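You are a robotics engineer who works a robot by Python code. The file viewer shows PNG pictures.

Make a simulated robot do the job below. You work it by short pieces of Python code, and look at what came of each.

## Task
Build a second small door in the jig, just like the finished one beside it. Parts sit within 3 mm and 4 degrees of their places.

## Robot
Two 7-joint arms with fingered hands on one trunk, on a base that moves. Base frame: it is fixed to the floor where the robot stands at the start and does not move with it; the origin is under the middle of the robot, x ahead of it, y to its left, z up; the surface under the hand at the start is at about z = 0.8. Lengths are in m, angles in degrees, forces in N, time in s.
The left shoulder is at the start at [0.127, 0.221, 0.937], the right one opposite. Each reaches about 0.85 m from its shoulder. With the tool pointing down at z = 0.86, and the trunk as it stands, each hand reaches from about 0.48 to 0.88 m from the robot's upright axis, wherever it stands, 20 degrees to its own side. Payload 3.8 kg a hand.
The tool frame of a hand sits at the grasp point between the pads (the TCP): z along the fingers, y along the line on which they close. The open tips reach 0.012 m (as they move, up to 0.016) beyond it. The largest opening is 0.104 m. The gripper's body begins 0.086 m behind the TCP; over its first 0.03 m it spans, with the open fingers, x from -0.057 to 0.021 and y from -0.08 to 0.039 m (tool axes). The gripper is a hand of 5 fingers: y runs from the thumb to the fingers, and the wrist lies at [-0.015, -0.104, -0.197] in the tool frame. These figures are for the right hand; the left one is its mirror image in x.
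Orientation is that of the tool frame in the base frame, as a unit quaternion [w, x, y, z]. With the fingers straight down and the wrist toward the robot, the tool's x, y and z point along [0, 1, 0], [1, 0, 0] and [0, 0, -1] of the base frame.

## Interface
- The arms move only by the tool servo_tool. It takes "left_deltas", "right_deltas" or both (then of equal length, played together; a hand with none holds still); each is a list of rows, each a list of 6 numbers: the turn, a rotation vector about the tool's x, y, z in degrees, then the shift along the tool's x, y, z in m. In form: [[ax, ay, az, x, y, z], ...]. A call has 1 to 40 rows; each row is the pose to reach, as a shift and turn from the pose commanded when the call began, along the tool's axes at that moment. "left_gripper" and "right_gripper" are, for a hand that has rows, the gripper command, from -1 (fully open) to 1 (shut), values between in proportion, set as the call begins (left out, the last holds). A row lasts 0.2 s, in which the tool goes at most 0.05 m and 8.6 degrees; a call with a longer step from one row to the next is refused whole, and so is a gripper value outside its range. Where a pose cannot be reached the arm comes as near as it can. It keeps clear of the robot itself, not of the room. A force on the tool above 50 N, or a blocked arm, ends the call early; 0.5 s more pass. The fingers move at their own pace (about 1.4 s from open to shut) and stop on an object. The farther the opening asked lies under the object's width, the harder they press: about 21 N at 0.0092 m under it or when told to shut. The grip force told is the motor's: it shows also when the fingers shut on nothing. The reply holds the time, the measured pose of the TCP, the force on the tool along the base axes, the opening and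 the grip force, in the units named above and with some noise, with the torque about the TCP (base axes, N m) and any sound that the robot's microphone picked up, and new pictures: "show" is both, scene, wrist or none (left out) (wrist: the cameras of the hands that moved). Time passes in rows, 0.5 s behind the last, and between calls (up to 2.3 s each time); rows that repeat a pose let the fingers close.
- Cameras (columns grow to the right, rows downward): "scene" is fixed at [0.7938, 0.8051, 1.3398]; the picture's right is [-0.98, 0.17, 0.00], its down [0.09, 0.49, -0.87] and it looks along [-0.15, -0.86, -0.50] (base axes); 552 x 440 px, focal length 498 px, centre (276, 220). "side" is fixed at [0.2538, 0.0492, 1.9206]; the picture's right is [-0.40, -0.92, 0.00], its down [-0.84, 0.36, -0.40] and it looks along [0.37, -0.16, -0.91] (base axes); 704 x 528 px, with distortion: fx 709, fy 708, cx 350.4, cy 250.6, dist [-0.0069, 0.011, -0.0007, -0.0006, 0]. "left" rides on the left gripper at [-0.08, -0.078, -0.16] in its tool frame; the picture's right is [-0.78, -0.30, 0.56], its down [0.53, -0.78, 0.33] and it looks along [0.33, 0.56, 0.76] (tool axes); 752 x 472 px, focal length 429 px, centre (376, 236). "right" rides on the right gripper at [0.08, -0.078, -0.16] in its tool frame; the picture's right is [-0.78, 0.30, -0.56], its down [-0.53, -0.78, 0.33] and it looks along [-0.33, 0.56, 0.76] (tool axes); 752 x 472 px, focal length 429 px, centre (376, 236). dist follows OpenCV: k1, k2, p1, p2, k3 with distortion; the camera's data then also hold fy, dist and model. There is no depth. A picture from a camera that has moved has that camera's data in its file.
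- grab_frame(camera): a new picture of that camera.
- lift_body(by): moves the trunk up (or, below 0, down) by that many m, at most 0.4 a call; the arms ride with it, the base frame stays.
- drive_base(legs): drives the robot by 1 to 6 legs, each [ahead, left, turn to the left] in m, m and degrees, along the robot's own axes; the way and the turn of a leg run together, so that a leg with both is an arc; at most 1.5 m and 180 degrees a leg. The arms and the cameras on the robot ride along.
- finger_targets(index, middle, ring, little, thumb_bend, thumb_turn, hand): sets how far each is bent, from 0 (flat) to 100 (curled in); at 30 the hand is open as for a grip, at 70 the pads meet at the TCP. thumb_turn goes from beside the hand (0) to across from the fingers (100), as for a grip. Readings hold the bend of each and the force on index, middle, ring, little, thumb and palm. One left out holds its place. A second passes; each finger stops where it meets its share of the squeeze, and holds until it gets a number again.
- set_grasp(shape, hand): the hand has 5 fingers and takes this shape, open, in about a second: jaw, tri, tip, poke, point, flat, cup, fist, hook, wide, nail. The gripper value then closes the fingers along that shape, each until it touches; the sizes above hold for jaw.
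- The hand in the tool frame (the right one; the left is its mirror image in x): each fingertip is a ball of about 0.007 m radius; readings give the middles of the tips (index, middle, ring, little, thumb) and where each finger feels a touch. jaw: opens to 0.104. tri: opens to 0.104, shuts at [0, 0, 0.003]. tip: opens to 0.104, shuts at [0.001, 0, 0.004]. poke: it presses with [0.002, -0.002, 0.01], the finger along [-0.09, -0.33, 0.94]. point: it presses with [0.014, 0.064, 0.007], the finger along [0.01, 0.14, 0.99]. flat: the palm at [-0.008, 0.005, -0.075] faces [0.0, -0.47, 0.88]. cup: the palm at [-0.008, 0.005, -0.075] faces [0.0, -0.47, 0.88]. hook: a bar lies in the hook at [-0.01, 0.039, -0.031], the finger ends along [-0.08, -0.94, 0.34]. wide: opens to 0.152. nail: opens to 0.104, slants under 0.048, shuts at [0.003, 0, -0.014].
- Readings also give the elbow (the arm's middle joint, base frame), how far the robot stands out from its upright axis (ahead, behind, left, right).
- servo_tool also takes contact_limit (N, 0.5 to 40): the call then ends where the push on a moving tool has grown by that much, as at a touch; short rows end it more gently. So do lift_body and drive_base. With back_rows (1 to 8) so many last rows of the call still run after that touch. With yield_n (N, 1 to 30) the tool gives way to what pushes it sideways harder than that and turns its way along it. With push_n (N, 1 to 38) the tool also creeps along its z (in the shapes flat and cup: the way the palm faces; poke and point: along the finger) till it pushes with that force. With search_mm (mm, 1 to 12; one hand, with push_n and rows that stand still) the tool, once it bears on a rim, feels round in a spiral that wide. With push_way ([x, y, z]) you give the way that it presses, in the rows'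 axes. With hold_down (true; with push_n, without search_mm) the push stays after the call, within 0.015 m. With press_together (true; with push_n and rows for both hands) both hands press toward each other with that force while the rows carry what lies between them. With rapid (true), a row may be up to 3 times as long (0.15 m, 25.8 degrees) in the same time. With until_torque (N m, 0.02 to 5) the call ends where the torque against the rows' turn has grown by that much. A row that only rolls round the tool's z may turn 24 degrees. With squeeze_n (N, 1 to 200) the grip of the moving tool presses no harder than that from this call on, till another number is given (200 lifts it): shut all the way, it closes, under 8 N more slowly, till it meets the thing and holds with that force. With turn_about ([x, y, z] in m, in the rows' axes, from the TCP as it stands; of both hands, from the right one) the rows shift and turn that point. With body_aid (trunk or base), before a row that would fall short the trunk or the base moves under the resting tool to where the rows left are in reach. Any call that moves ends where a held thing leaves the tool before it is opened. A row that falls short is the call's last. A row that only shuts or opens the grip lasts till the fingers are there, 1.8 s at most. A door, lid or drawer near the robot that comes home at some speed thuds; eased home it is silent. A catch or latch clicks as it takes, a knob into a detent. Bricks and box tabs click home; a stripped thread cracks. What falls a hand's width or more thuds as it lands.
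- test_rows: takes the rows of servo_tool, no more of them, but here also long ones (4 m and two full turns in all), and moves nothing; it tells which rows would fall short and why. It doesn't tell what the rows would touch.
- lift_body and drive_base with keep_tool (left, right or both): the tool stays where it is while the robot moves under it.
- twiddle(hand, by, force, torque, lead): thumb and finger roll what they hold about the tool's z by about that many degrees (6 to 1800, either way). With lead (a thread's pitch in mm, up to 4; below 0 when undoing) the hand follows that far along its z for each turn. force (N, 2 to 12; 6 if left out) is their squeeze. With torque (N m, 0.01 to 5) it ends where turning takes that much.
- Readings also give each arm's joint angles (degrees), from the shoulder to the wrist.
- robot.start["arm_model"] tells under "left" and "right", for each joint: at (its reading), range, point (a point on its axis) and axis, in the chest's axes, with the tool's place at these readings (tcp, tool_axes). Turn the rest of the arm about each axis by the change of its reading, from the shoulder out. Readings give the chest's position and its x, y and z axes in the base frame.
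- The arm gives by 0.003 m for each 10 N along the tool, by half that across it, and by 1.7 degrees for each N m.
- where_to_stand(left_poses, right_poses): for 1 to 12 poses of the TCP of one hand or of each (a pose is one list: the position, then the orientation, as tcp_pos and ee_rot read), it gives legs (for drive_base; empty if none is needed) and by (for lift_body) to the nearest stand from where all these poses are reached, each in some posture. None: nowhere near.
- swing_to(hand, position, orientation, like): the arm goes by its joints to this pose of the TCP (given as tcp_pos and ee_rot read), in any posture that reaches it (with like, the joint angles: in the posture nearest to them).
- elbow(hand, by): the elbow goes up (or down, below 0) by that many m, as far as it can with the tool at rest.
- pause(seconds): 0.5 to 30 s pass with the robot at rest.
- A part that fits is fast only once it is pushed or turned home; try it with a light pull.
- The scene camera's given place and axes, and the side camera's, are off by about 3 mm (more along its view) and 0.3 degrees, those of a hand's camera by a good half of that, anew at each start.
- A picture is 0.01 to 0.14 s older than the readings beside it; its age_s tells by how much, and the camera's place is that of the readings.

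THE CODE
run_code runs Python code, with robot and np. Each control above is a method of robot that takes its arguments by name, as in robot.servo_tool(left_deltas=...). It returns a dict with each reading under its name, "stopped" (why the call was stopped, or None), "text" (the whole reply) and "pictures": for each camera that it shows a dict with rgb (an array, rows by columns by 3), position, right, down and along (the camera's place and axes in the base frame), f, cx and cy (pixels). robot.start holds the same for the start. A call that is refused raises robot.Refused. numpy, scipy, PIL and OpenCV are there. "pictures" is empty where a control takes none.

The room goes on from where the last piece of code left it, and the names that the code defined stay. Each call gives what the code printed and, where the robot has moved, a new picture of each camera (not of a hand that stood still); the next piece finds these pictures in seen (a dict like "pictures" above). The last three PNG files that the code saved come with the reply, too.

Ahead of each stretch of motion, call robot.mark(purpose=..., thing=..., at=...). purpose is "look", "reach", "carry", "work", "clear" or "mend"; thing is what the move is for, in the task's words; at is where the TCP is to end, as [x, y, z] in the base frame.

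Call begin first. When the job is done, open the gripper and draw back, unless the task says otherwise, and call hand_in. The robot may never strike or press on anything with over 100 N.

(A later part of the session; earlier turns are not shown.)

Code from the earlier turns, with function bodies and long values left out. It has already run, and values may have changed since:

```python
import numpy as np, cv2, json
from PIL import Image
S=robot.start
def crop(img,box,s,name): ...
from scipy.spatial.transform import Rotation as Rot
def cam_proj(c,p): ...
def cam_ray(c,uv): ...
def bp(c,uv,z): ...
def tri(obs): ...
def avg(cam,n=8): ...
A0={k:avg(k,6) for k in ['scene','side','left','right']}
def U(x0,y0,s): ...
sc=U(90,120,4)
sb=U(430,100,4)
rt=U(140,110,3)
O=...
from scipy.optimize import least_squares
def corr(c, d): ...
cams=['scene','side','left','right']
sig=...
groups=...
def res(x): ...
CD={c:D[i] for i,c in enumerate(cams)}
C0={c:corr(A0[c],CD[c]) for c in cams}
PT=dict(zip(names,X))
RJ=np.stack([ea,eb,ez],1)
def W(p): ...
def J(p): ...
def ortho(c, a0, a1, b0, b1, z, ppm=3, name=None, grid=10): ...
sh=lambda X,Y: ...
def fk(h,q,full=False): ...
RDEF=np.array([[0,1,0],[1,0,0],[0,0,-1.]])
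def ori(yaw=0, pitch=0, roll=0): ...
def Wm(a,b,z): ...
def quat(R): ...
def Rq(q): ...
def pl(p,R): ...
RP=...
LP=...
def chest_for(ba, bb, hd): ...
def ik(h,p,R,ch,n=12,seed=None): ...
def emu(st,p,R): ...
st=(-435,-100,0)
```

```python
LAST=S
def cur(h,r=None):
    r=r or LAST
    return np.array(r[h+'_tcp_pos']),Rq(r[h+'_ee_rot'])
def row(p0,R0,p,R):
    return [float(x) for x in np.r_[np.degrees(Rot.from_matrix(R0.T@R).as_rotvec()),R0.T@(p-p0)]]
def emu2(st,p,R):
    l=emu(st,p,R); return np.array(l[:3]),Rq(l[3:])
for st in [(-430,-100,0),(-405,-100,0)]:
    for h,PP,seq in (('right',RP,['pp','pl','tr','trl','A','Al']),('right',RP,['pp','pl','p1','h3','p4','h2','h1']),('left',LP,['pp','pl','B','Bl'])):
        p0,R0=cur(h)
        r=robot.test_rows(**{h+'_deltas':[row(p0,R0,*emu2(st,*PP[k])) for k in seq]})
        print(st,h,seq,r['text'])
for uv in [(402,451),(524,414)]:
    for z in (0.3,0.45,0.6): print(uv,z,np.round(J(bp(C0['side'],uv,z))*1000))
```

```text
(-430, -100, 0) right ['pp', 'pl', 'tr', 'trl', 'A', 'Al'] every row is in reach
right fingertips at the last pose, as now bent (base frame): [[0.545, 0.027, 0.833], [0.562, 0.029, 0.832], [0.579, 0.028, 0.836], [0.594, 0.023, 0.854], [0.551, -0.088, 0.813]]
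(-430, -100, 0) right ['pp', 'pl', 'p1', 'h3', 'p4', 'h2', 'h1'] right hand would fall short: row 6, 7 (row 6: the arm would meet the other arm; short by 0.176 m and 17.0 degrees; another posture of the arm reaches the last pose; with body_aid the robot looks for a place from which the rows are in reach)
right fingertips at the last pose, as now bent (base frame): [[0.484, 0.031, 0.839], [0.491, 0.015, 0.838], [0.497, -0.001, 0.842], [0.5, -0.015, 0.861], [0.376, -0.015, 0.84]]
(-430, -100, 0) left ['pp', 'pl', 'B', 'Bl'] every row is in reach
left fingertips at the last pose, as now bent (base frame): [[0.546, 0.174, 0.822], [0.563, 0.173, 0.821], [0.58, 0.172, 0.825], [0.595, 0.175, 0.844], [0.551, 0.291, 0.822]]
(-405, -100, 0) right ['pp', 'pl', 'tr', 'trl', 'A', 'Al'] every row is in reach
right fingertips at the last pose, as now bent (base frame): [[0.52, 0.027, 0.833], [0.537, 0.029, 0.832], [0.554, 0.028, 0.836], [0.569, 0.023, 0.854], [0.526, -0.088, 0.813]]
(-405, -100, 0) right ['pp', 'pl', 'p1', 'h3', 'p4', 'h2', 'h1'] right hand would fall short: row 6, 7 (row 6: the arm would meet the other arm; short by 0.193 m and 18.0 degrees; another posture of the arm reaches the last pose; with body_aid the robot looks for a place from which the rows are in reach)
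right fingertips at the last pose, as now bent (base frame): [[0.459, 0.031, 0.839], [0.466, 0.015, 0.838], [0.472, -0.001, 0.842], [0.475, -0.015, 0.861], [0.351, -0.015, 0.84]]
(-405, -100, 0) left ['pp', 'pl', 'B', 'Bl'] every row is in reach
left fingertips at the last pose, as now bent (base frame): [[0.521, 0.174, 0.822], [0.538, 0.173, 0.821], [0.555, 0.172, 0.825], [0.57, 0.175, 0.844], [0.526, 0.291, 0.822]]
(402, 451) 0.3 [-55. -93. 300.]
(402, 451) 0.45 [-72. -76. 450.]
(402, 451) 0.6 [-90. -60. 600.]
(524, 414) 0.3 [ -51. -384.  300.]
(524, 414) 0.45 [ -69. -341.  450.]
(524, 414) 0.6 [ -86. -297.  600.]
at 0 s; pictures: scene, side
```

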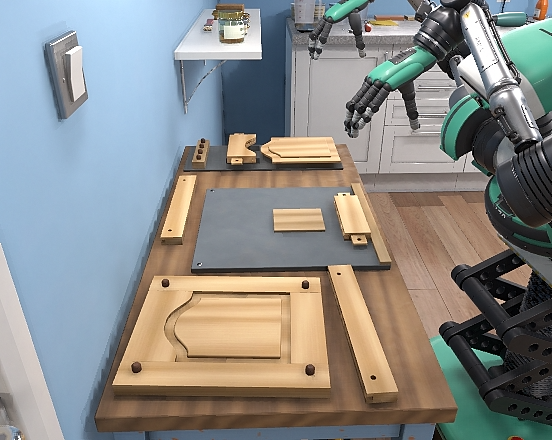

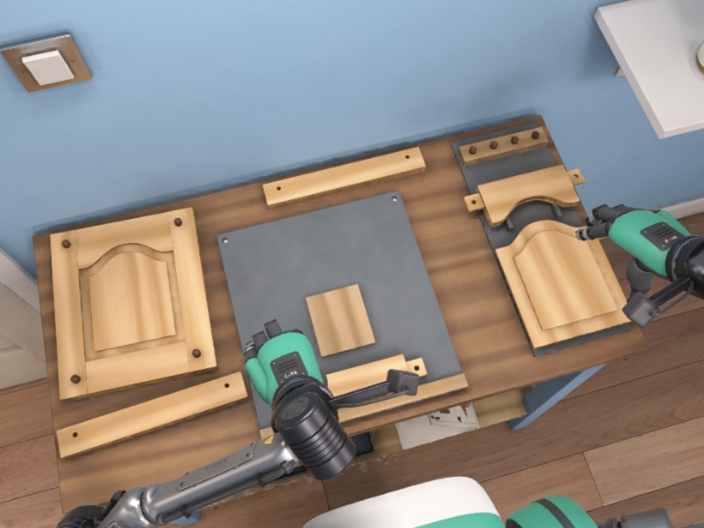

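```python
def show(r,hands=('left','right')):
    global LAST
    LAST=r
    print('t',r['t'],'stopped',r['stopped'])
    for h in hands:
        p,R=cur(h,r); M=RJ.T@R@RDEF.T; y,x,pp=Rot.from_matrix(M).as_euler('ZXY',degrees=True)
        print(' ',h,np.round(J(p)*1000,1),'yaw %.1f pitch %.1f roll %.1f'%(y,-pp,x),'F',np.round(np.array(r[h+'_wrist_force'])@RJ,1),'M',np.round(np.array(r[h+'_moment'])@RJ,2),'open',r[h+'_opening'],'ff',r[h+'_finger forces'],'q',np.round(r[h+'_joint angles']))
    known=('t:','left_','right_','trunk','robot x','stands','chest')
    ex=[l for l in r['text'].split('\n') if not l.startswith(known)]
    if ex: print('  ',ex)
    return r
tgt=Wm(-430,-100,0); d=tgt-np.array([0.0036,-0.0006,0]); turn=-8.2
d=Rot.from_euler('z',-(0.2+turn/2),degrees=True).apply(d); print(d)
robot.mark(purpose='reach',thing='panel',at=[float(x) for x in Wm(76,-372,828)])
r=show(robot.drive_base(legs=[[float(d[0]),float(d[1]),turn]]))
print(r['robot x, y, heading'],J(r['robot x, y, heading'][:2]+[0]),r['chest position'])
r=show(robot.set_grasp(shape='tip',hand='right'))
r=show(robot.set_grasp(shape='tip',hand='left'))
print(r['text'])
```

```text
[ 0.0441 -0.1063  0.    ]
t 1.9 stopped None
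  left [  35.5  -86.2 1049.8] yaw -0.4 pitch -0.1 roll 0.1 F [-0.1  0.9 -0.3] M [-0.03 -0.01 -0.03] open 0.1038 ff [0.1, 0.1, 0.0, 0.1, 0.1, 0.0] q [ 142.   24.  -62.  103.   86. -115.   76.]
  right [  -3.2 -494.5 1088.2] yaw -0.4 pitch -0.0 roll 0.0 F [ 0.5 -0.6  0.3] M [-0.05 -0.01 -0.03] open 0.1039 ff [0.1, 0.0, 0.1, 0.0, 0.0, 0.0] q [ 52. 116.  19. 100. 116. -92.  18.]
[0.0356, -0.1096, -8.7] [-0.4348 -0.1006  0.    ] [0.1259, -0.1227, 0.9525]
t 2.8 stopped None
  left [  35.7  -86.5 1049.6] yaw -0.4 pitch -0.1 roll 0.1 F [-0.2  0.5 -0.1] M [-0.03 -0.01 -0.02] open 0.1038 ff [0.1, 0.0, 0.0, 0.0, 0.0, 0.0] q [ 142.   24.  -62.  103.   86. -115.   76.]
  right [  -3.1 -494.8 1088. ] yaw -0.4 pitch -0.0 roll 0.0 F [-0.2 -0.  -0.4] M [ 0.02 -0.01 -0.02] open 0.0978 ff [0.1, 0.1, 0.0, 0.1, 0.0, 0.0] q [ 52. 116.  19. 100. 116. -92.  18.]
t 3.7 stopped None
  left [  35.7  -86.5 1049.7] yaw -0.3 pitch -0.1 roll 0.1 F [ 0.4 -0.  -0.6] M [0.02 0.01 0.01] open 0.0976 ff [0.1, 0.1, 0.0, 0.0, 0.0, 0.0] q [ 142.   24.  -62.  103.   86. -115.   76.]
  right [  -3.1 -494.9 1087.9] yaw -0.4 pitch -0.2 roll -0.0 F [-0.1  0.9 -0.2] M [ 0.01 -0.01 -0.03] open 0.0978 ff [0.1, 0.1, 0.0, 0.0, 0.0, 0.0] q [ 52. 116.  19. 100. 116. -92.  18.]
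t: 3.7
left_tcp_pos: [0.5034, -0.1611, 1.0497]
left_ee_rot: [-0.001, 0.756, 0.654, 0.0]
left_wrist_force: [0.4, -0.1, -0.6]
left_moment: [0.02, 0.01, 0.01]
left_opening: 0.0976
left_finger_force: 0.1
left_shape: tip
left_bend: [31.0, 92.0, 93.0, 93.0, 30.0, 97.0]
left_finger forces: [0.1, 0.1, 0.0, 0.0, 0.0, 0.0]
left_fingertips: [[-0.0001, 0.0578, 0.0013], [0.0091, -0.0023, -0.0464], [0.0243, -0.007, -0.0527], [0.0358, -0.0088, -0.0574], [0.0, -0.0582, 0.0026]]
left_joint angles: [141.8, 23.7, -62.1, 102.9, 86.2, -115.2, 76.2]
left_elbow: [0.4479, 0.1499, 1.0736]
right_tcp_pos: [0.4082, -0.5601, 1.0879]
right_ee_rot: [-0.001, 0.757, 0.654, -0.001]
right_wrist_force: [0.0, 0.9, -0.2]
right_moment: [0.01, -0.01, -0.03]
right_opening: 0.0978
right_finger_force: 0.0
right_shape: tip
right_bend: [31.0, 93.0, 95.0, 96.0, 30.0, 97.0]
right_finger forces: [0.1, 0.1, 0.0, 0.0, 0.0, 0.0]
right_fingertips: [[0.0004, 0.0576, 0.0023], [-0.0084, -0.0036, -0.0468], [-0.0253, -0.0077, -0.0544], [-0.0358, -0.0088, -0.0621], [0.0001, -0.0598, 0.002]]
right_joint angles: [51.5, 115.8, 18.9, 100.4, 116.4, -92.5, 17.6]
right_elbow: [0.0557, -0.5979, 1.0715]
trunk travel left (down, up): [-0.05, 0.406]
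robot x, y, heading: [0.0355, -0.1095, -8.7]
stands out: [0.536, 0.352, 0.385, 0.553]
chest position: [0.126, -0.123, 0.9524]
chest axes: [[0.9, -0.1323, -0.4152], [0.1455, 0.9894, 0.0001], [0.4108, -0.0605, 0.9097]]
at 4 s; pictures: scene, right, left, side
```

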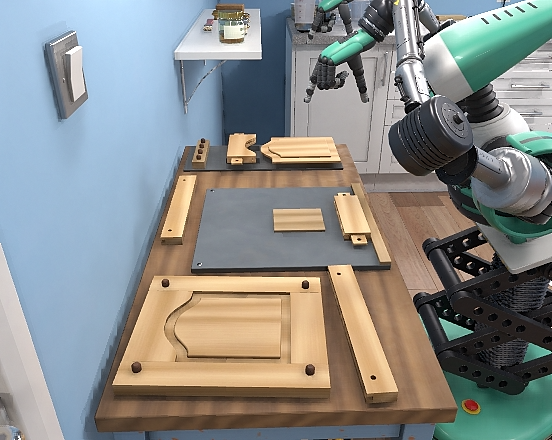

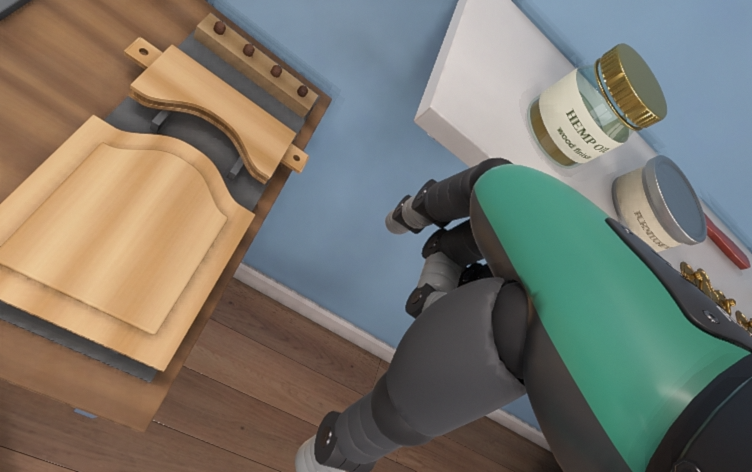

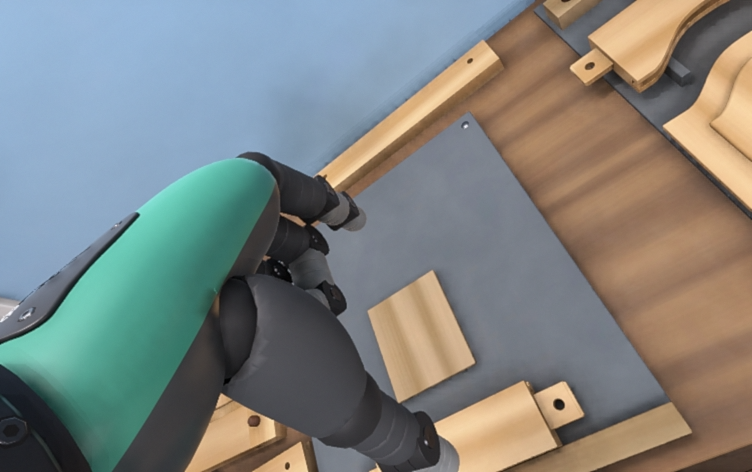

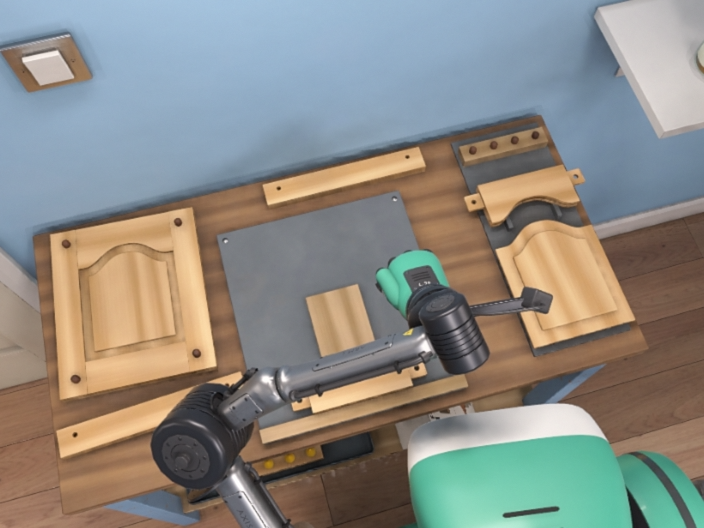

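```python
def avgc(cam,n=6):
    L=[robot.grab_frame(camera=cam) for i in range(n)]
    c=dict(L[0]['pictures'][cam])
    c['rgb']=np.mean([l['pictures'][cam]['rgb'].astype(float) for l in L],0).round().astype(np.uint8)
    for k in ('position','right','down','along'): c[k]=np.mean([l['pictures'][cam][k] for l in L],0)
    return c
A1={k:avgc(k) for k in cams}
C1={k:corr(A1[k],CD[k]) for k in cams}
def overlay(c,pts,box=None,s=2,name='a.png',segs=()):
    img=c['rgb']; 
    if box is None: box=(0,0,img.shape[1],img.shape[0])
    x0,y0,x1,y1=box
    im=np.array(Image.fromarray(img[y0:y1,x0:x1]).resize(((x1-x0)*s,(y1-y0)*s),Image.BICUBIC))
    f=lambda p:tuple(int(round(v)) for v in (cam_proj(c,p)[0]-[x0,y0])*s-0.5)
    for p in pts:
        if (p-c['position'])@c['along']>0.02: cv2.drawMarker(im,f(p),(255,0,0),0,7,1)
    for p,q in segs: cv2.line(im,f(p),f(q),(255,0,0),1)
    Image.fromarray(im).save(name)
overlay(C1['right'],PT.values(),(0,0,350,400),3,'a.png')
overlay(C1['left'],PT.values(),(340,0,752,472),3,'b.png')
print([robot.grab_frame(camera='left')['pictures']['left']['position'] for i in range(3)])
print(robot.grab_frame(camera='left').keys())
```

```text
[array([ 0.4154, -0.2294,  1.2085]), array([ 0.4154, -0.2294,  1.2085]), array([ 0.4154, -0.2294,  1.2085])]
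dict_keys(['stopped', 'text', 'taken', 'pictures'])
at 10 s; pictures: a.png, b.png
```

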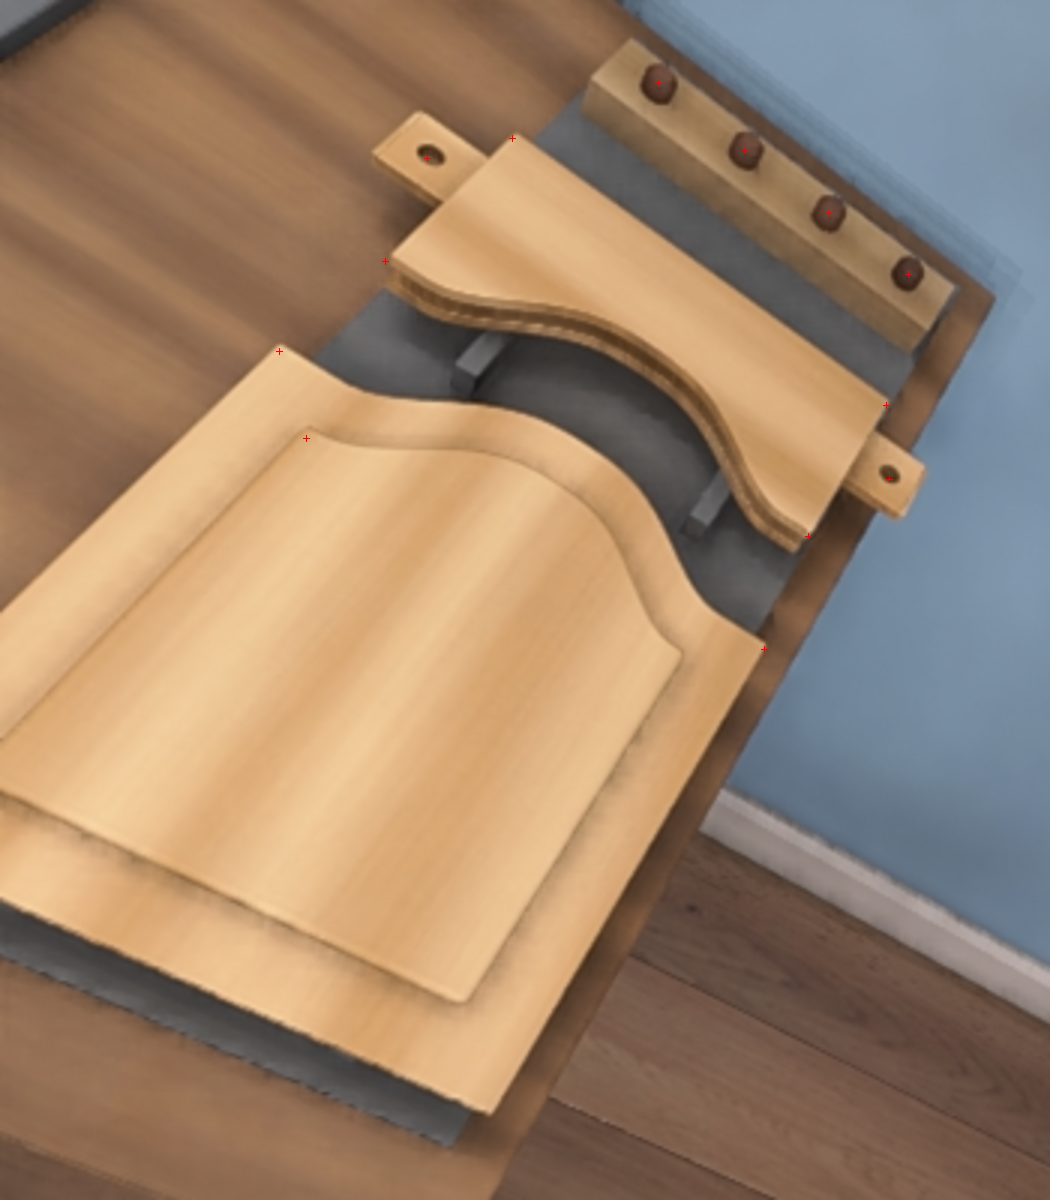

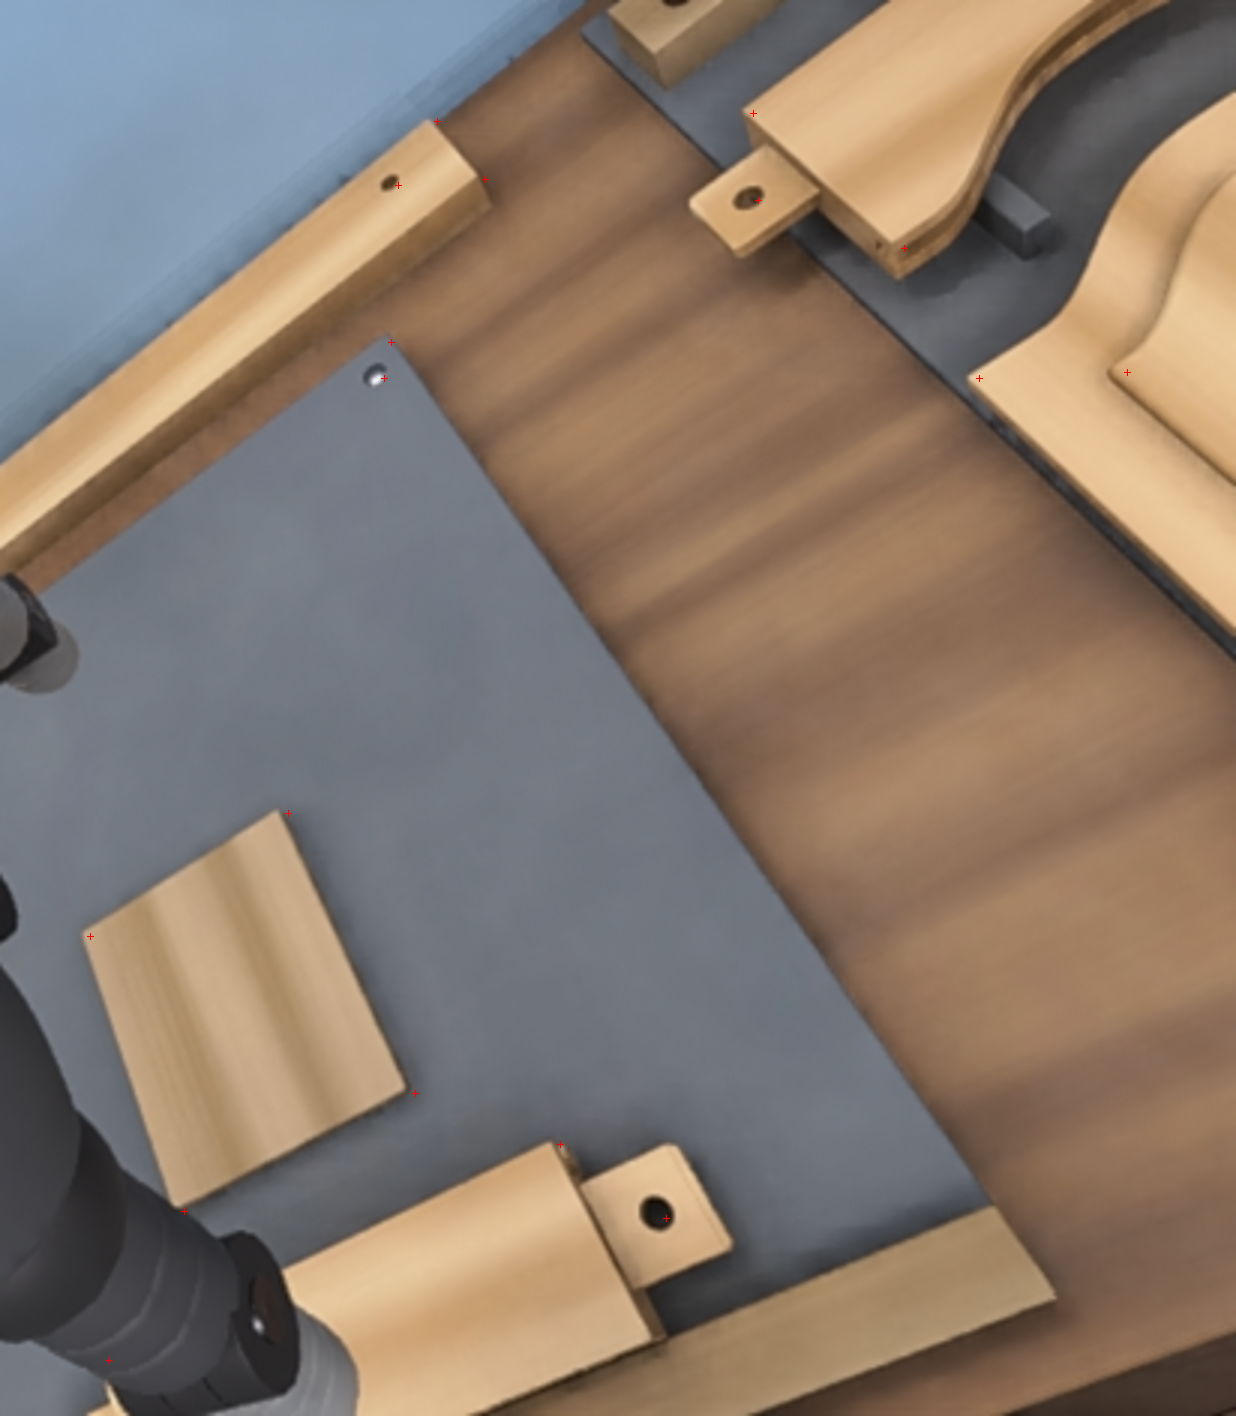

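```python
def camtool(c,r,h):
    p,R=cur(h,r); Rc=np.stack([c['right'],c['down'],c['along']],1)
    return R.T@(c['position']-p),R.T@Rc
for h in ('left','right'):
    for c,r in ((A0[h],S),(A1[h],LAST),(seen[h],LAST)):
        t,Rc=camtool(c,r,h); print(h,t*1000,Rc.T.ravel())
g=robot.grab_frame(camera='left'); print(g['text'],g['taken'])
```

```text
left [ -81.5767  -78.3233 -157.9049] [-0.7772 -0.295   0.5558  0.5341 -0.7763  0.3348  0.3327  0.5572  0.7609]
left [ -80.0467  -77.4938 -158.7878] [-0.7762 -0.295   0.5572  0.5354 -0.7751  0.3356  0.3328  0.5588  0.7596]
left [ -80.061   -77.5927 -158.7877] [-0.7762 -0.2946  0.5574  0.5352 -0.7752  0.3356  0.3332  0.5589  0.7594]
right [  78.4707  -79.3707 -162.2236] [-0.777   0.298  -0.5546 -0.5345 -0.7777  0.331  -0.3326  0.5535  0.7635]
right [  80.0059  -75.1167 -160.1053] [-0.7771  0.2954 -0.5557 -0.5341 -0.7766  0.3341 -0.3329  0.5564  0.7613]
right [  79.9656  -75.1613 -160.1052] [-0.7771  0.2953 -0.5557 -0.5341 -0.7766  0.3341 -0.3329  0.5564  0.7613]
taken
at 12 s; pictures: none, as the robot has not moved
```

```python
r3=U(0,0,3); l3=U(340,0,3)
OR1={'trHL':r3(430,154),'trFL':r3(516,133),'trNL':r3(391,258),'trFR':r3(889,403),'trNR':r3(811,535),'trHR':r3(890,473),'pFL':r3(281,344),'pFR':r3(767,648),'peg1':r3(660,81),'peg2':r3(747,147),'peg3':r3(829,210),'peg4':r3(909,270)}
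OL1={'AHR':l3(389,182),'ARF':l3(431,120),'ARN':l3(477,171),'scrR':l3(375,375),'jigFR':l3(387,335),'padFR':l3(279,809),'padFL':l3(82,932),'padNR':l3(407,1089),'padNL':l3(177,1207),'brFR':l3(552,1142),'brHR':l3(657,1212),'trHL':l3(749,197),'trFL':l3(743,110),'trNL':l3(895,247),'pFL':l3(968,376)}
def pnp(c,obs):
    f=lambda d:np.concatenate([cam_proj(corr(c,d),PT[k])[0]-uv for k,uv in obs.items()])
    s=least_squares(f,np.zeros(6),x_scale=.001); return corr(c,s.x),s.x,np.std(s.fun)
R1=LAST
for h,obs in (('left',OL1),('right',OR1)):
    c,d,e=pnp(A1[h],obs); print(h,'vs given',d[:3]*1000,np.degrees(d[3:]),e,'before',CD[h][:3]*1000,np.degrees(CD[h][3:]))
    print('  in tool now',camtool(c,LAST,h)[0]*1000,camtool(c,LAST,h)[1].T.ravel()); print('  in tool start',camtool(C0[h],S,h)[0]*1000,camtool(C0[h],S,h)[1].T.ravel())
    # hypothesis: rigid mount as fitted at the start
    t,Rc=camtool(C0[h],S,h); p,R=cur(h); c2=dict(A1[h]); c2['position']=p+R@t; c2['right'],c2['down'],c2['along']=(R@Rc).T
    print('  rigid-mount resid',np.round(np.mean([cam_proj(c2,PT[k])[0]-uv for k,uv in obs.items()],0),2),'given-place resid',np.round(np.mean([cam_proj(C1[h],PT[k])[0]-uv for k,uv in obs.items()],0),2))
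```

```text
left vs given [-1.3968 -1.2867  0.9217] [-0.3701  0.439   0.0491] 0.518201577505287 before [-0.6078 -0.1928  0.6241] [-0.0701 -0.0215  0.0045]
  in tool now [ -79.3446  -75.5694 -159.2977] [-0.7783 -0.2999  0.5516  0.534  -0.7784  0.3301  0.3304  0.5515  0.766 ]
  in tool start [ -80.9996  -77.6467 -157.8324] [-0.777  -0.2949  0.5562  0.5338 -0.7769  0.3338  0.3337  0.5563  0.7611]
  rigid-mount resid [0.31 0.61] given-place resid [2.92 1.36]
right vs given [-5.7883 -0.694  -2.4441] [-0.2622  0.8789  0.1479] 0.4352784542563917 before [0.1778 0.2182 0.2182] [-0.0446  0.2181  0.3107]
  in tool now [  85.6885  -77.6473 -158.9811] [-0.7733  0.2848 -0.5665 -0.5305 -0.7799  0.3321 -0.3472  0.5573  0.7542]
  in tool start [  78.1434  -79.3667 -162.0834] [-0.7786  0.2917 -0.5557 -0.53   -0.7797  0.3334 -0.336   0.5541  0.7616]
  rigid-mount resid [ 0.68 -2.29] given-place resid [-0.65  1.28]
at 12 s; pictures: none, as the robot has not moved
```

```python
NOM={}
for h,sg in (('left',-1),('right',1)):
    L=[camtool(A0[h],S,h),camtool(A1[h],R1,h)]
    u,s_,vt=np.linalg.svd(L[0][1]+L[1][1]); NOM[h]=(np.array([0.08*sg,-0.078,-0.16]),u@vt)
def handcam(h,pose,base=None):
    p,R=pose; t,Rc=NOM[h]; c=dict(base if base is not None else A0[h]); c['position']=p+R@t; c['right'],c['down'],c['along']=(R@Rc).T
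    return c
VIEWS=[]
for c in cams:
    obs={k:o[c] for k,o in O.items() if c in o}
    VIEWS.append(dict(cam=c,c=A0[c] if c in('scene','side') else handcam(c,cur(c,S),A0[c]),obs=obs))
OR1.update({'pNR':r3(491,1113),'fNR':r3(461,1002),'fFL':r3(307,427)}); OL1.update({'fFL':l3(1113,368)})
VIEWS[0]['obs'].update({'pNR':sc(969,68)}); VIEWS[2+1]['obs'].update({'fNR':rt(514,953)}); VIEWS[1]['obs'].update({'fNR':sb(747,838)})
VIEWS.append(dict(cam='left',c=handcam('left',cur('left',R1),A1['left']),obs=OL1))
VIEWS.append(dict(cam='right',c=handcam('right',cur('right',R1),A1['right']),obs=OR1))
groups[7].append('pNR'); groups[8].append('fNR')
def fproj(c,X): return cam_proj(c,X)
def BA(verbose=True,vs=(0.0004,0.08)):
    global CD,PT,VC
    names=sorted({k for v in VIEWS for k in v['obs']})
    for k in names:
        if k not in PT: PT[k]=tri([(corr(v['c'],CD[v['cam']]),v['obs'][k]) for v in VIEWS if k in v['obs']])[0]
    ix={k:i for i,k in enumerate(names)}; nv=len(VIEWS)
    vsg=np.r_[[vs[0]]*3,[np.radians(vs[1])]*3]
    I=[[ix[k] for k in v['obs']] for v in VIEWS]; UV=[np.array(list(v['obs'].values()),float) for v in VIEWS]
    G=[[ix[k] for k in g if k in ix] for g in groups]
    def getc(x,i):
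        v=VIEWS[i]; c=corr(v['c'],x[6*cams.index(v['cam']):][:6])
        if v['cam'] in('left','right'):
            d=x[24+6*i:][:6]; p,R=v.get('piv',c['position']+0.05*c['along']),Rot.from_rotvec(d[3:]).as_matrix()
            c['position']=p+R@(c['position']-p)+d[:3]
            for k in('right','down','along'): c[k]=R@c[k]
        return c
    def res(x):
        X=x[24+6*nv:].reshape(-1,3); r=[x[6*i:6*i+6]/sig[c] for i,c in enumerate(cams)]
        for i in range(nv):
            r.append(x[24+6*i:][:6]/vsg); r.append(((cam_proj(getc(x,i),X[I[i]])-UV[i])/0.4).ravel())
        for g in G: r.append((X[g,2]-X[g,2].mean())/0.0003)
        r.append((X-X00).ravel()/0.05)
        return np.concatenate(r)
    X00=np.array([PT[k] for k in names])
    s=least_squares(res,np.r_[np.concatenate([CD[c] for c in cams]),np.zeros(6*nv),X00.ravel()],loss='soft_l1',f_scale=2,x_scale=0.001,max_nfev=25)
    CD={c:s.x[6*i:6*i+6] for i,c in enumerate(cams)}; X=s.x[24+6*nv:].reshape(-1,3); PT.update(zip(names,X)); VC=[getc(s.x,i) for i in range(nv)]
    if verbose:
        for c in cams: print(c,np.round(CD[c][:3]*1000,1),np.round(np.degrees(CD[c][3:]),2))
        for i,v in enumerate(VIEWS):
            e=cam_proj(VC[i],X[I[i]])-UV[i]; d=s.x[24+6*i:][:6]
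            print(i,v['cam'],'rms %.2f'%e.std(),np.round(d[:3]*1000,1),np.round(np.degrees(d[3:]),2),[(k,np.round(ee,1).tolist()) for k,ee in zip(v['obs'],e) if np.linalg.norm(ee)>1.1])
sig['left']=sig['right']=np.r_[[.0015]*3,[np.radians(.2)]*3]
BA()
def pr(*ks):
    for k in ks: print(k,np.round(J(PT[k])*1000,1))
pr('pNL','pFL','pFR','pNR','fNL','fFL','fNR','brHL','brHR','brFL','brFR','padFL','padNR','jigFR','AHR','trFL','trFR','peg1','peg4')
```

```text
scene [-0.2  0.4 -1. ] [-0.16 -0.11 -0.16]
side [0.3 0.8 0.1] [-0.03  0.28 -0.05]
left [ 0.1 -0.1  1.5] [-0.12  0.17  0.06]
right [ 0.2 -0.  -1.9] [-0.1   0.36  0.29]
0 scene rms 0.22 [0. 0. 0.] [ 0. -0. -0.] []
1 side rms 0.24 [0. 0. 0.] [ 0. -0. -0.] []
2 left rms 0.21 [ 0.  -0.   0.1] [-0.01 -0.02  0.02] []
3 right rms 0.37 [-0.6 -0.1  0.2] [-0.01  0.08 -0.07] [('jigFR', [0.9, 0.6]), ('pFR', [0.1, 1.2])]
4 left rms 0.25 [ 0.   0.1 -0.2] [ 0.01  0.06 -0.03] []
5 right rms 0.25 [ 0.5  0.1 -0.1] [-0.02 -0.12  0.01] []
pNL [ -19.4 -284.1  828.8]
pFL [ 158.4 -284.1  828.9]
pFR [ 157.7 -459.6  828.8]
pNR [ -19.6 -458.7  828.8]
fNL [   3.3 -306.7  833.4]
fFL [ 135.1 -306.8  833.5]
fNR [   3.4 -435.2  833.4]
brHL [  0.3  95.5 826. ]
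brHR [  0.1 -94.5 826. ]
brFL [ 26.6  80.9 830.8]
brFR [ 26.  -79.4 830.8]
padFL [163.7  45.4 818.3]
padNR [ 59.2 -43.9 818.4]
jigFR [ 317.9 -162.5  811.5]
AHR [ 376.1 -197.2  819.5]
trFL [ 276.1 -291.6  841.6]
trFR [ 275.8 -451.6  841.4]
peg1 [ 351.  -311.5  833.8]
peg4 [ 351.4 -431.2  833.9]
at 12 s; pictures: none, as the robot has not moved
```

```python
def ball(c,p,r,n=40):
    d=p-c['position']; L=np.linalg.norm(d); d/=L; u=np.cross(d,[0,0,1.]); u/=np.linalg.norm(u); v=np.cross(d,u)
    return [p+r*(np.cos(t)*u+np.sin(t)*v) for t in np.linspace(0,2*np.pi,n)]
def dots(c,pts,box,s):
    x0,y0,x1,y1=box
    im=np.array(Image.fromarray(c['rgb'][y0:y1,x0:x1]).resize(((x1-x0)*s,(y1-y0)*s),Image.BICUBIC))
    for q in cam_proj(c,np.array(pts)): cv2.circle(im,tuple(int(round(v)) for v in (q-[x0,y0])*s-0.5),1,(255,0,0),-1)
    return im
def hc(h,r,pic): return corr(handcam(h,cur(h,r),pic),CD[h])
ims=[]
for h,b1,b2 in (('right',(365,175,445,255),(280,392,360,472)),('left',(307,170,387,250),(392,392,472,472))):
    c=hc(h,R1,A1[h]); p,R=cur(h,R1); T=np.array(R1[h+'_fingertips'])
    pts=ball(c,p+R@T[0],0.007)+ball(c,p+R@T[4],0.007)
    ims.append(np.hstack([dots(c,pts,b1,7),dots(c,pts,b2,7)]))
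Image.fromarray(np.vstack(ims)).save('a.png')
```

```text
at 12 s; pictures: a.png
```

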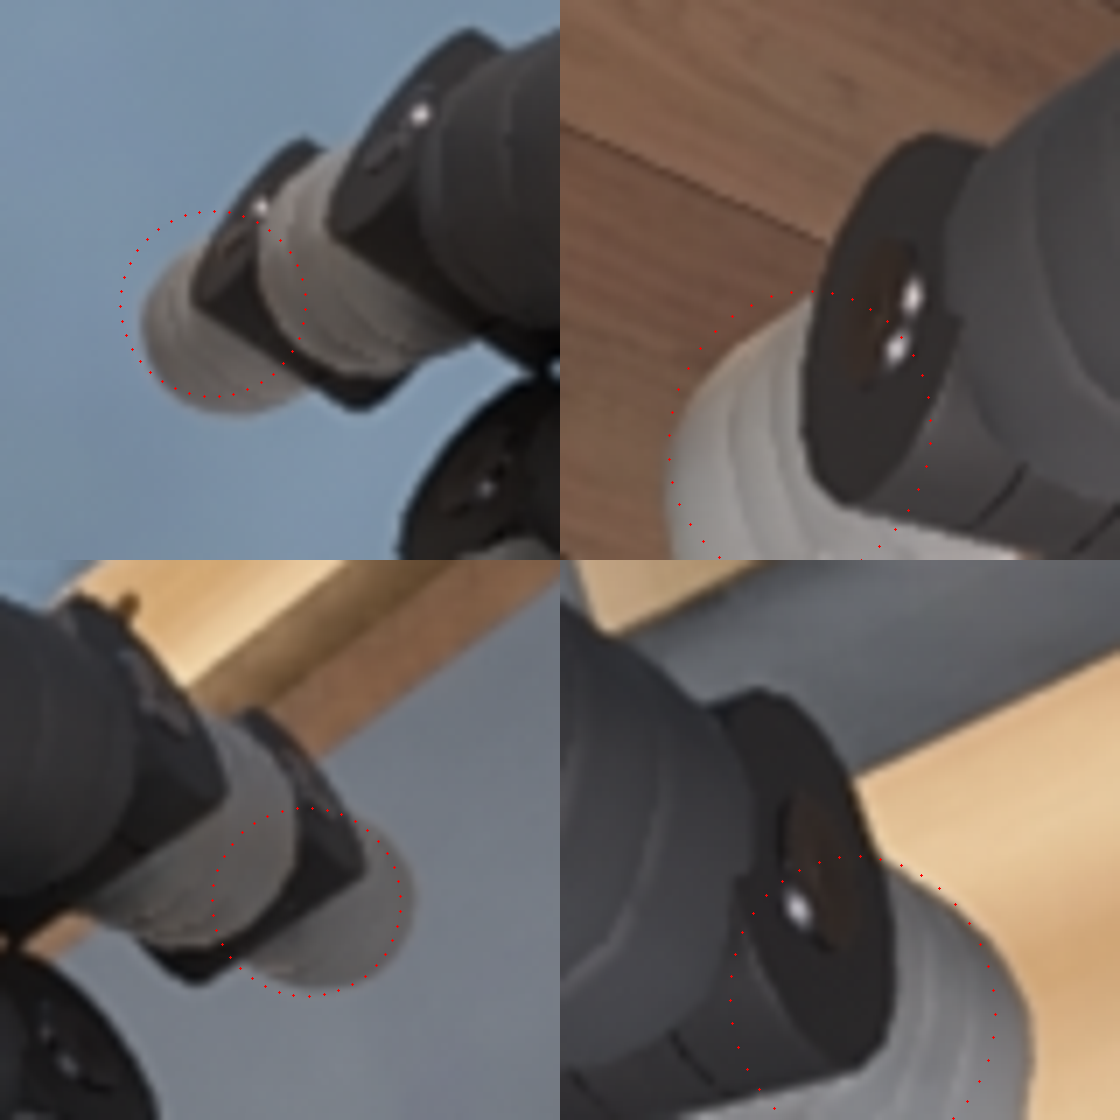

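```python
from scipy.spatial.transform import Slerp
def dense(p0,R0,wps,rad=0.03):
    # polyline with rounded corners; wps: list of (p,R or None)
    Ps=[np.array(p0)]+[np.array(w[0]) for w in wps]; Rs=[R0]
    for w in wps: Rs.append(w[1] if w[1] is not None else Rs[-1])
    sl=Slerp(np.arange(len(Ps)),Rot.from_matrix(np.array(Rs)))
    pts=[Ps[0]]; us=[0.]
    for i in range(1,len(Ps)-1):
        l0=np.linalg.norm(Ps[i]-Ps[i-1])+1e-9; l1=np.linalg.norm(Ps[i+1]-Ps[i])+1e-9
        r=wps[i-1][2] if len(wps[i-1])>2 else rad
        f0=min(r/l0,0.5); f1=min(r/l1,0.5)
        A=Ps[i]+(Ps[i-1]-Ps[i])*f0; B=Ps[i]+(Ps[i+1]-Ps[i])*f1
        for t in np.linspace(0,1,12):
            pts.append((1-t)**2*A+2*t*(1-t)*Ps[i]+t*t*B); us.append((1-t)**2*(i-f0)+2*t*(1-t)*i+t*t*(i+f1))
    pts.append(Ps[-1]); us.append(len(Ps)-1.)
    pts=np.array(pts); us=np.array(us); Rr=sl(us)
    return pts,us,sl,Rr
def plan(h,wps,v=0.042,w=7.5,n=None,start=None,rad=0.03,ease=0.6):
    p0,R0=start or cur(h)
    pts,us,sl,Rr=dense(p0,R0,wps,rad)
    dl=np.linalg.norm(np.diff(pts,axis=0),axis=1)/v; da=np.degrees((Rr[:-1].inv()*Rr[1:]).magnitude())/w
    cs=np.r_[0,np.cumsum(np.maximum(dl,da)+1e-9)]
    need=max(2,int(np.ceil(cs[-1]*(1+ease*0.5))))
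    if n is None: n=need
    t=np.arange(1,n+1)/n; s=((1-ease)*t+ease*(3*t*t-2*t**3))*cs[-1]
    P_=np.stack([np.interp(s,cs,pts[:,k]) for k in range(3)],1); Rm=sl(np.clip(np.interp(s,cs,us),0,us[-1])).as_matrix()
    return [row(p0,R0,P_[i],Rm[i]) for i in range(n)],need
def rows2(L=None,R=None,**kw):
    W_={h:w for h,w in (('left',L),('right',R)) if w is not None}
    n=max(plan(h,w,**kw)[1] for h,w in W_.items())
    if 'n' in kw: n=kw.pop('n')
    return {h+'_deltas':plan(h,w,n=n,**kw)[0] for h,w in W_.items()}
def test(rw):
    print(robot.test_rows(**rw)['text'].split('\n')[0], [len(v) for v in rw.values()])
def mark(purpose,thing,p): robot.mark(purpose=purpose,thing=thing,at=[float(x) for x in p])
OPR=ori(0.6,0,15); OPL=ori(-0.6,0,-15)
rw=rows2(L=[(Wm(76,-268,862),OPL)],R=[(Wm(76,-475,862),OPR)])
test(rw)
test(rows2(L=[(Wm(76,-268,862),OPL),(Wm(76,-275,827),OPL),(Wm(76,-275,845),OPL),(Wm(127,96,845),OPL),(Wm(113,96,822),OPL)],R=[(Wm(76,-475,862),OPR),(Wm(76,-468,827),OPR),(Wm(76,-468,845),OPR),(Wm(127,-96,845),OPR),(Wm(113,-96,822),OPR)]))
```

```text
every row is in reach [9, 9]
every row is in reach [22, 22]
at 15 s; pictures: scene, side
```

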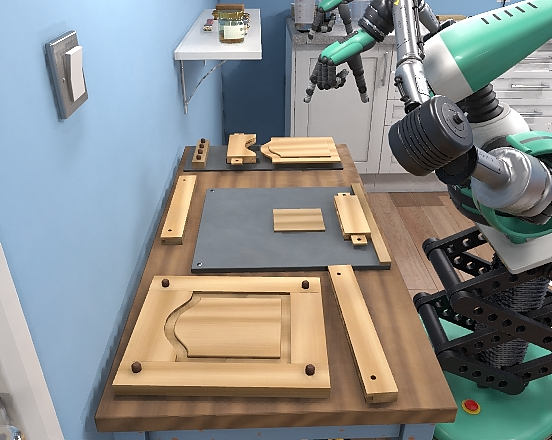

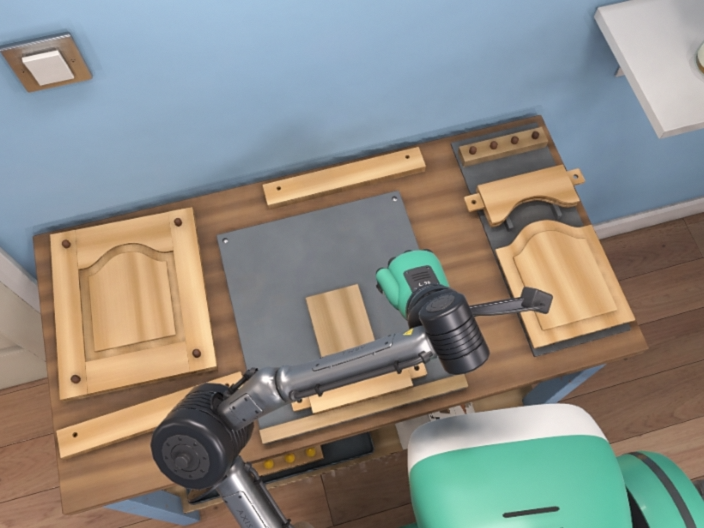

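```python
mark('reach','panel',Wm(76,-470.7,827.4))
r=show(robot.servo_tool(**rw)); R2=r
A2={k:avgc(k,3) for k in ('left','right')}
print(r['left_elbow'],r['right_elbow'],r['chest position'])
```

```text
t 17.8 stopped None
  left [  75.7 -266.   862.7] yaw -0.5 pitch -0.0 roll -15.2 F [ 0.  -0.1  0.2] M [ 0.04 -0.02 -0.02] open 0.0976 ff [0.1, 0.0, 0.0, 0.0, 0.1, 0.0] q [134.   8. -87. 102.  71. -82. 102.]
  right [  78.6 -475.3  862.2] yaw 0.6 pitch 0.2 roll 14.8 F [-0.1  0.2 -0.4] M [ 0.01 -0.01  0.  ] open 0.0978 ff [0.0, 0.1, 0.1, 0.0, 0.0, 0.0] q [ 77. 106. -37. 117. 107. -60.  21.]
   ["left joints allow a turn about the tool's z of: [180.0, -100.0]", "right joints allow a turn about the tool's z of: [60.0, -110.0]"]
[0.4709, 0.062, 1.0304] [0.0565, -0.6243, 0.9849] [0.1293, -0.1235, 0.9477]
at 19 s; pictures: scene, right, left, side
```

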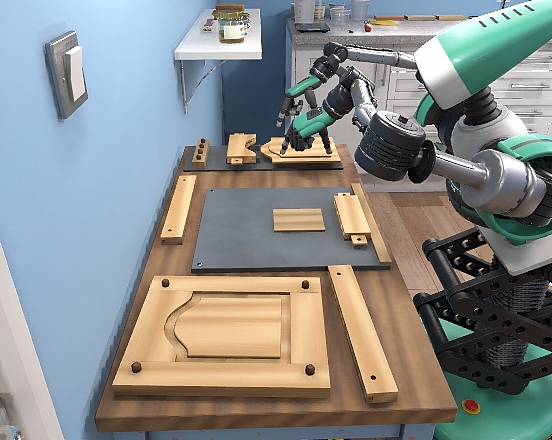

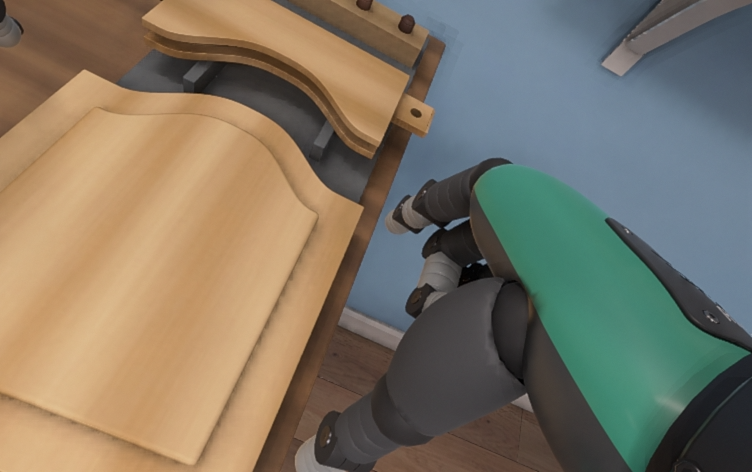

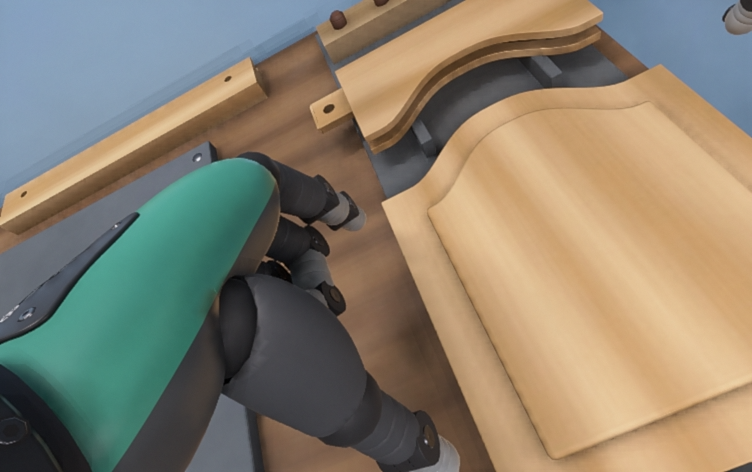

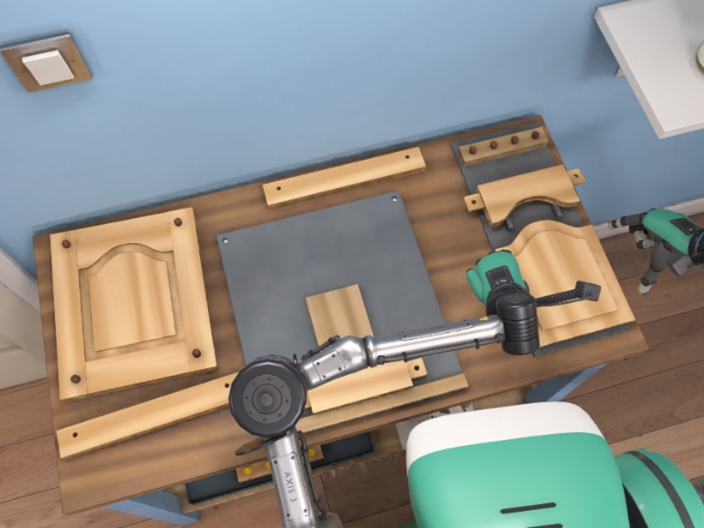

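```python
r=show(robot.pause(seconds=0.5)); R2=r
A2={k:avgc(k,4) for k in ('left','right')}
def montage(c,keys,name,hw=12,s=8,pts=None):
    tiles=[];out={}
    for k in keys:
        P_=(pts or PT)[k]
        if (P_-c['position'])@c['along']<0.02: continue
        u,v=cam_proj(c,P_)[0]
        if not(3<u<c['rgb'].shape[1]-3 and 3<v<c['rgb'].shape[0]-3): continue
        M=np.array([[1/s,0,u-hw+0.5/s-0.5],[0,1/s,v-hw+0.5/s-0.5]])
        t=cv2.warpAffine(c['rgb'],M,(2*hw*s,2*hw*s),flags=cv2.INTER_CUBIC|cv2.WARP_INVERSE_MAP)
        m=hw*s
        for a,b in (((m,0),(m,m-30)),((m,m+30),(m,2*m)),((0,m),(m-30,m)),((m+30,m),(2*m,m))): cv2.line(t,a,b,(255,0,0),1)
        t[m,m]=(255,0,0); t[m-1,m]=(255,0,0); t[m,m-1]=(255,0,0); t[m-1,m-1]=(255,0,0)
        cv2.putText(t,k,(3,14),0,0.5,(255,255,0),1); t[:,-1]=0;t[-1]=0; tiles.append(t); out[k]=(u,v)
    while len(tiles)%5: tiles.append(np.zeros_like(tiles[0]))
    im=np.vstack([np.hstack(tiles[i:i+5]) for i in range(0,len(tiles),5)])
    if name: Image.fromarray(im).save(name)
    return out,im
ML,_=montage(hc('left',R2,A2['left']),['pFL','pFR','fFL','fNL','trHL','trFL','trNL','trNR','AHR','AHL','ARF','ARN','scrR','jigFR','peg1'],'a.png')
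MR,_=montage(hc('right',R2,A2['right']),['pFL','pFR','fFL','fNR','trHR','trFR','trNL','trNR','peg3','peg4'],'b.png')
```

```text
t 21.2 stopped None
  left [  76.1 -266.1  862.6] yaw -0.5 pitch -0.1 roll -15.2 F [-0.9  0.9  0.2] M [0.04 0.02 0.  ] open 0.0976 ff [0.0, 0.0, 0.1, 0.1, 0.0, 0.1] q [134.   8. -87. 102.  71. -82. 102.]
  right [  78.5 -475.3  862.3] yaw 0.6 pitch 0.2 roll 14.8 F [-0.1  0.3  0.3] M [0.01 0.03 0.  ] open 0.0978 ff [0.1, 0.0, 0.1, 0.0, 0.1, 0.0] q [ 77. 106. -37. 117. 107. -60.  21.]
at 22 s; pictures: scene, side, a.png, b.png
```

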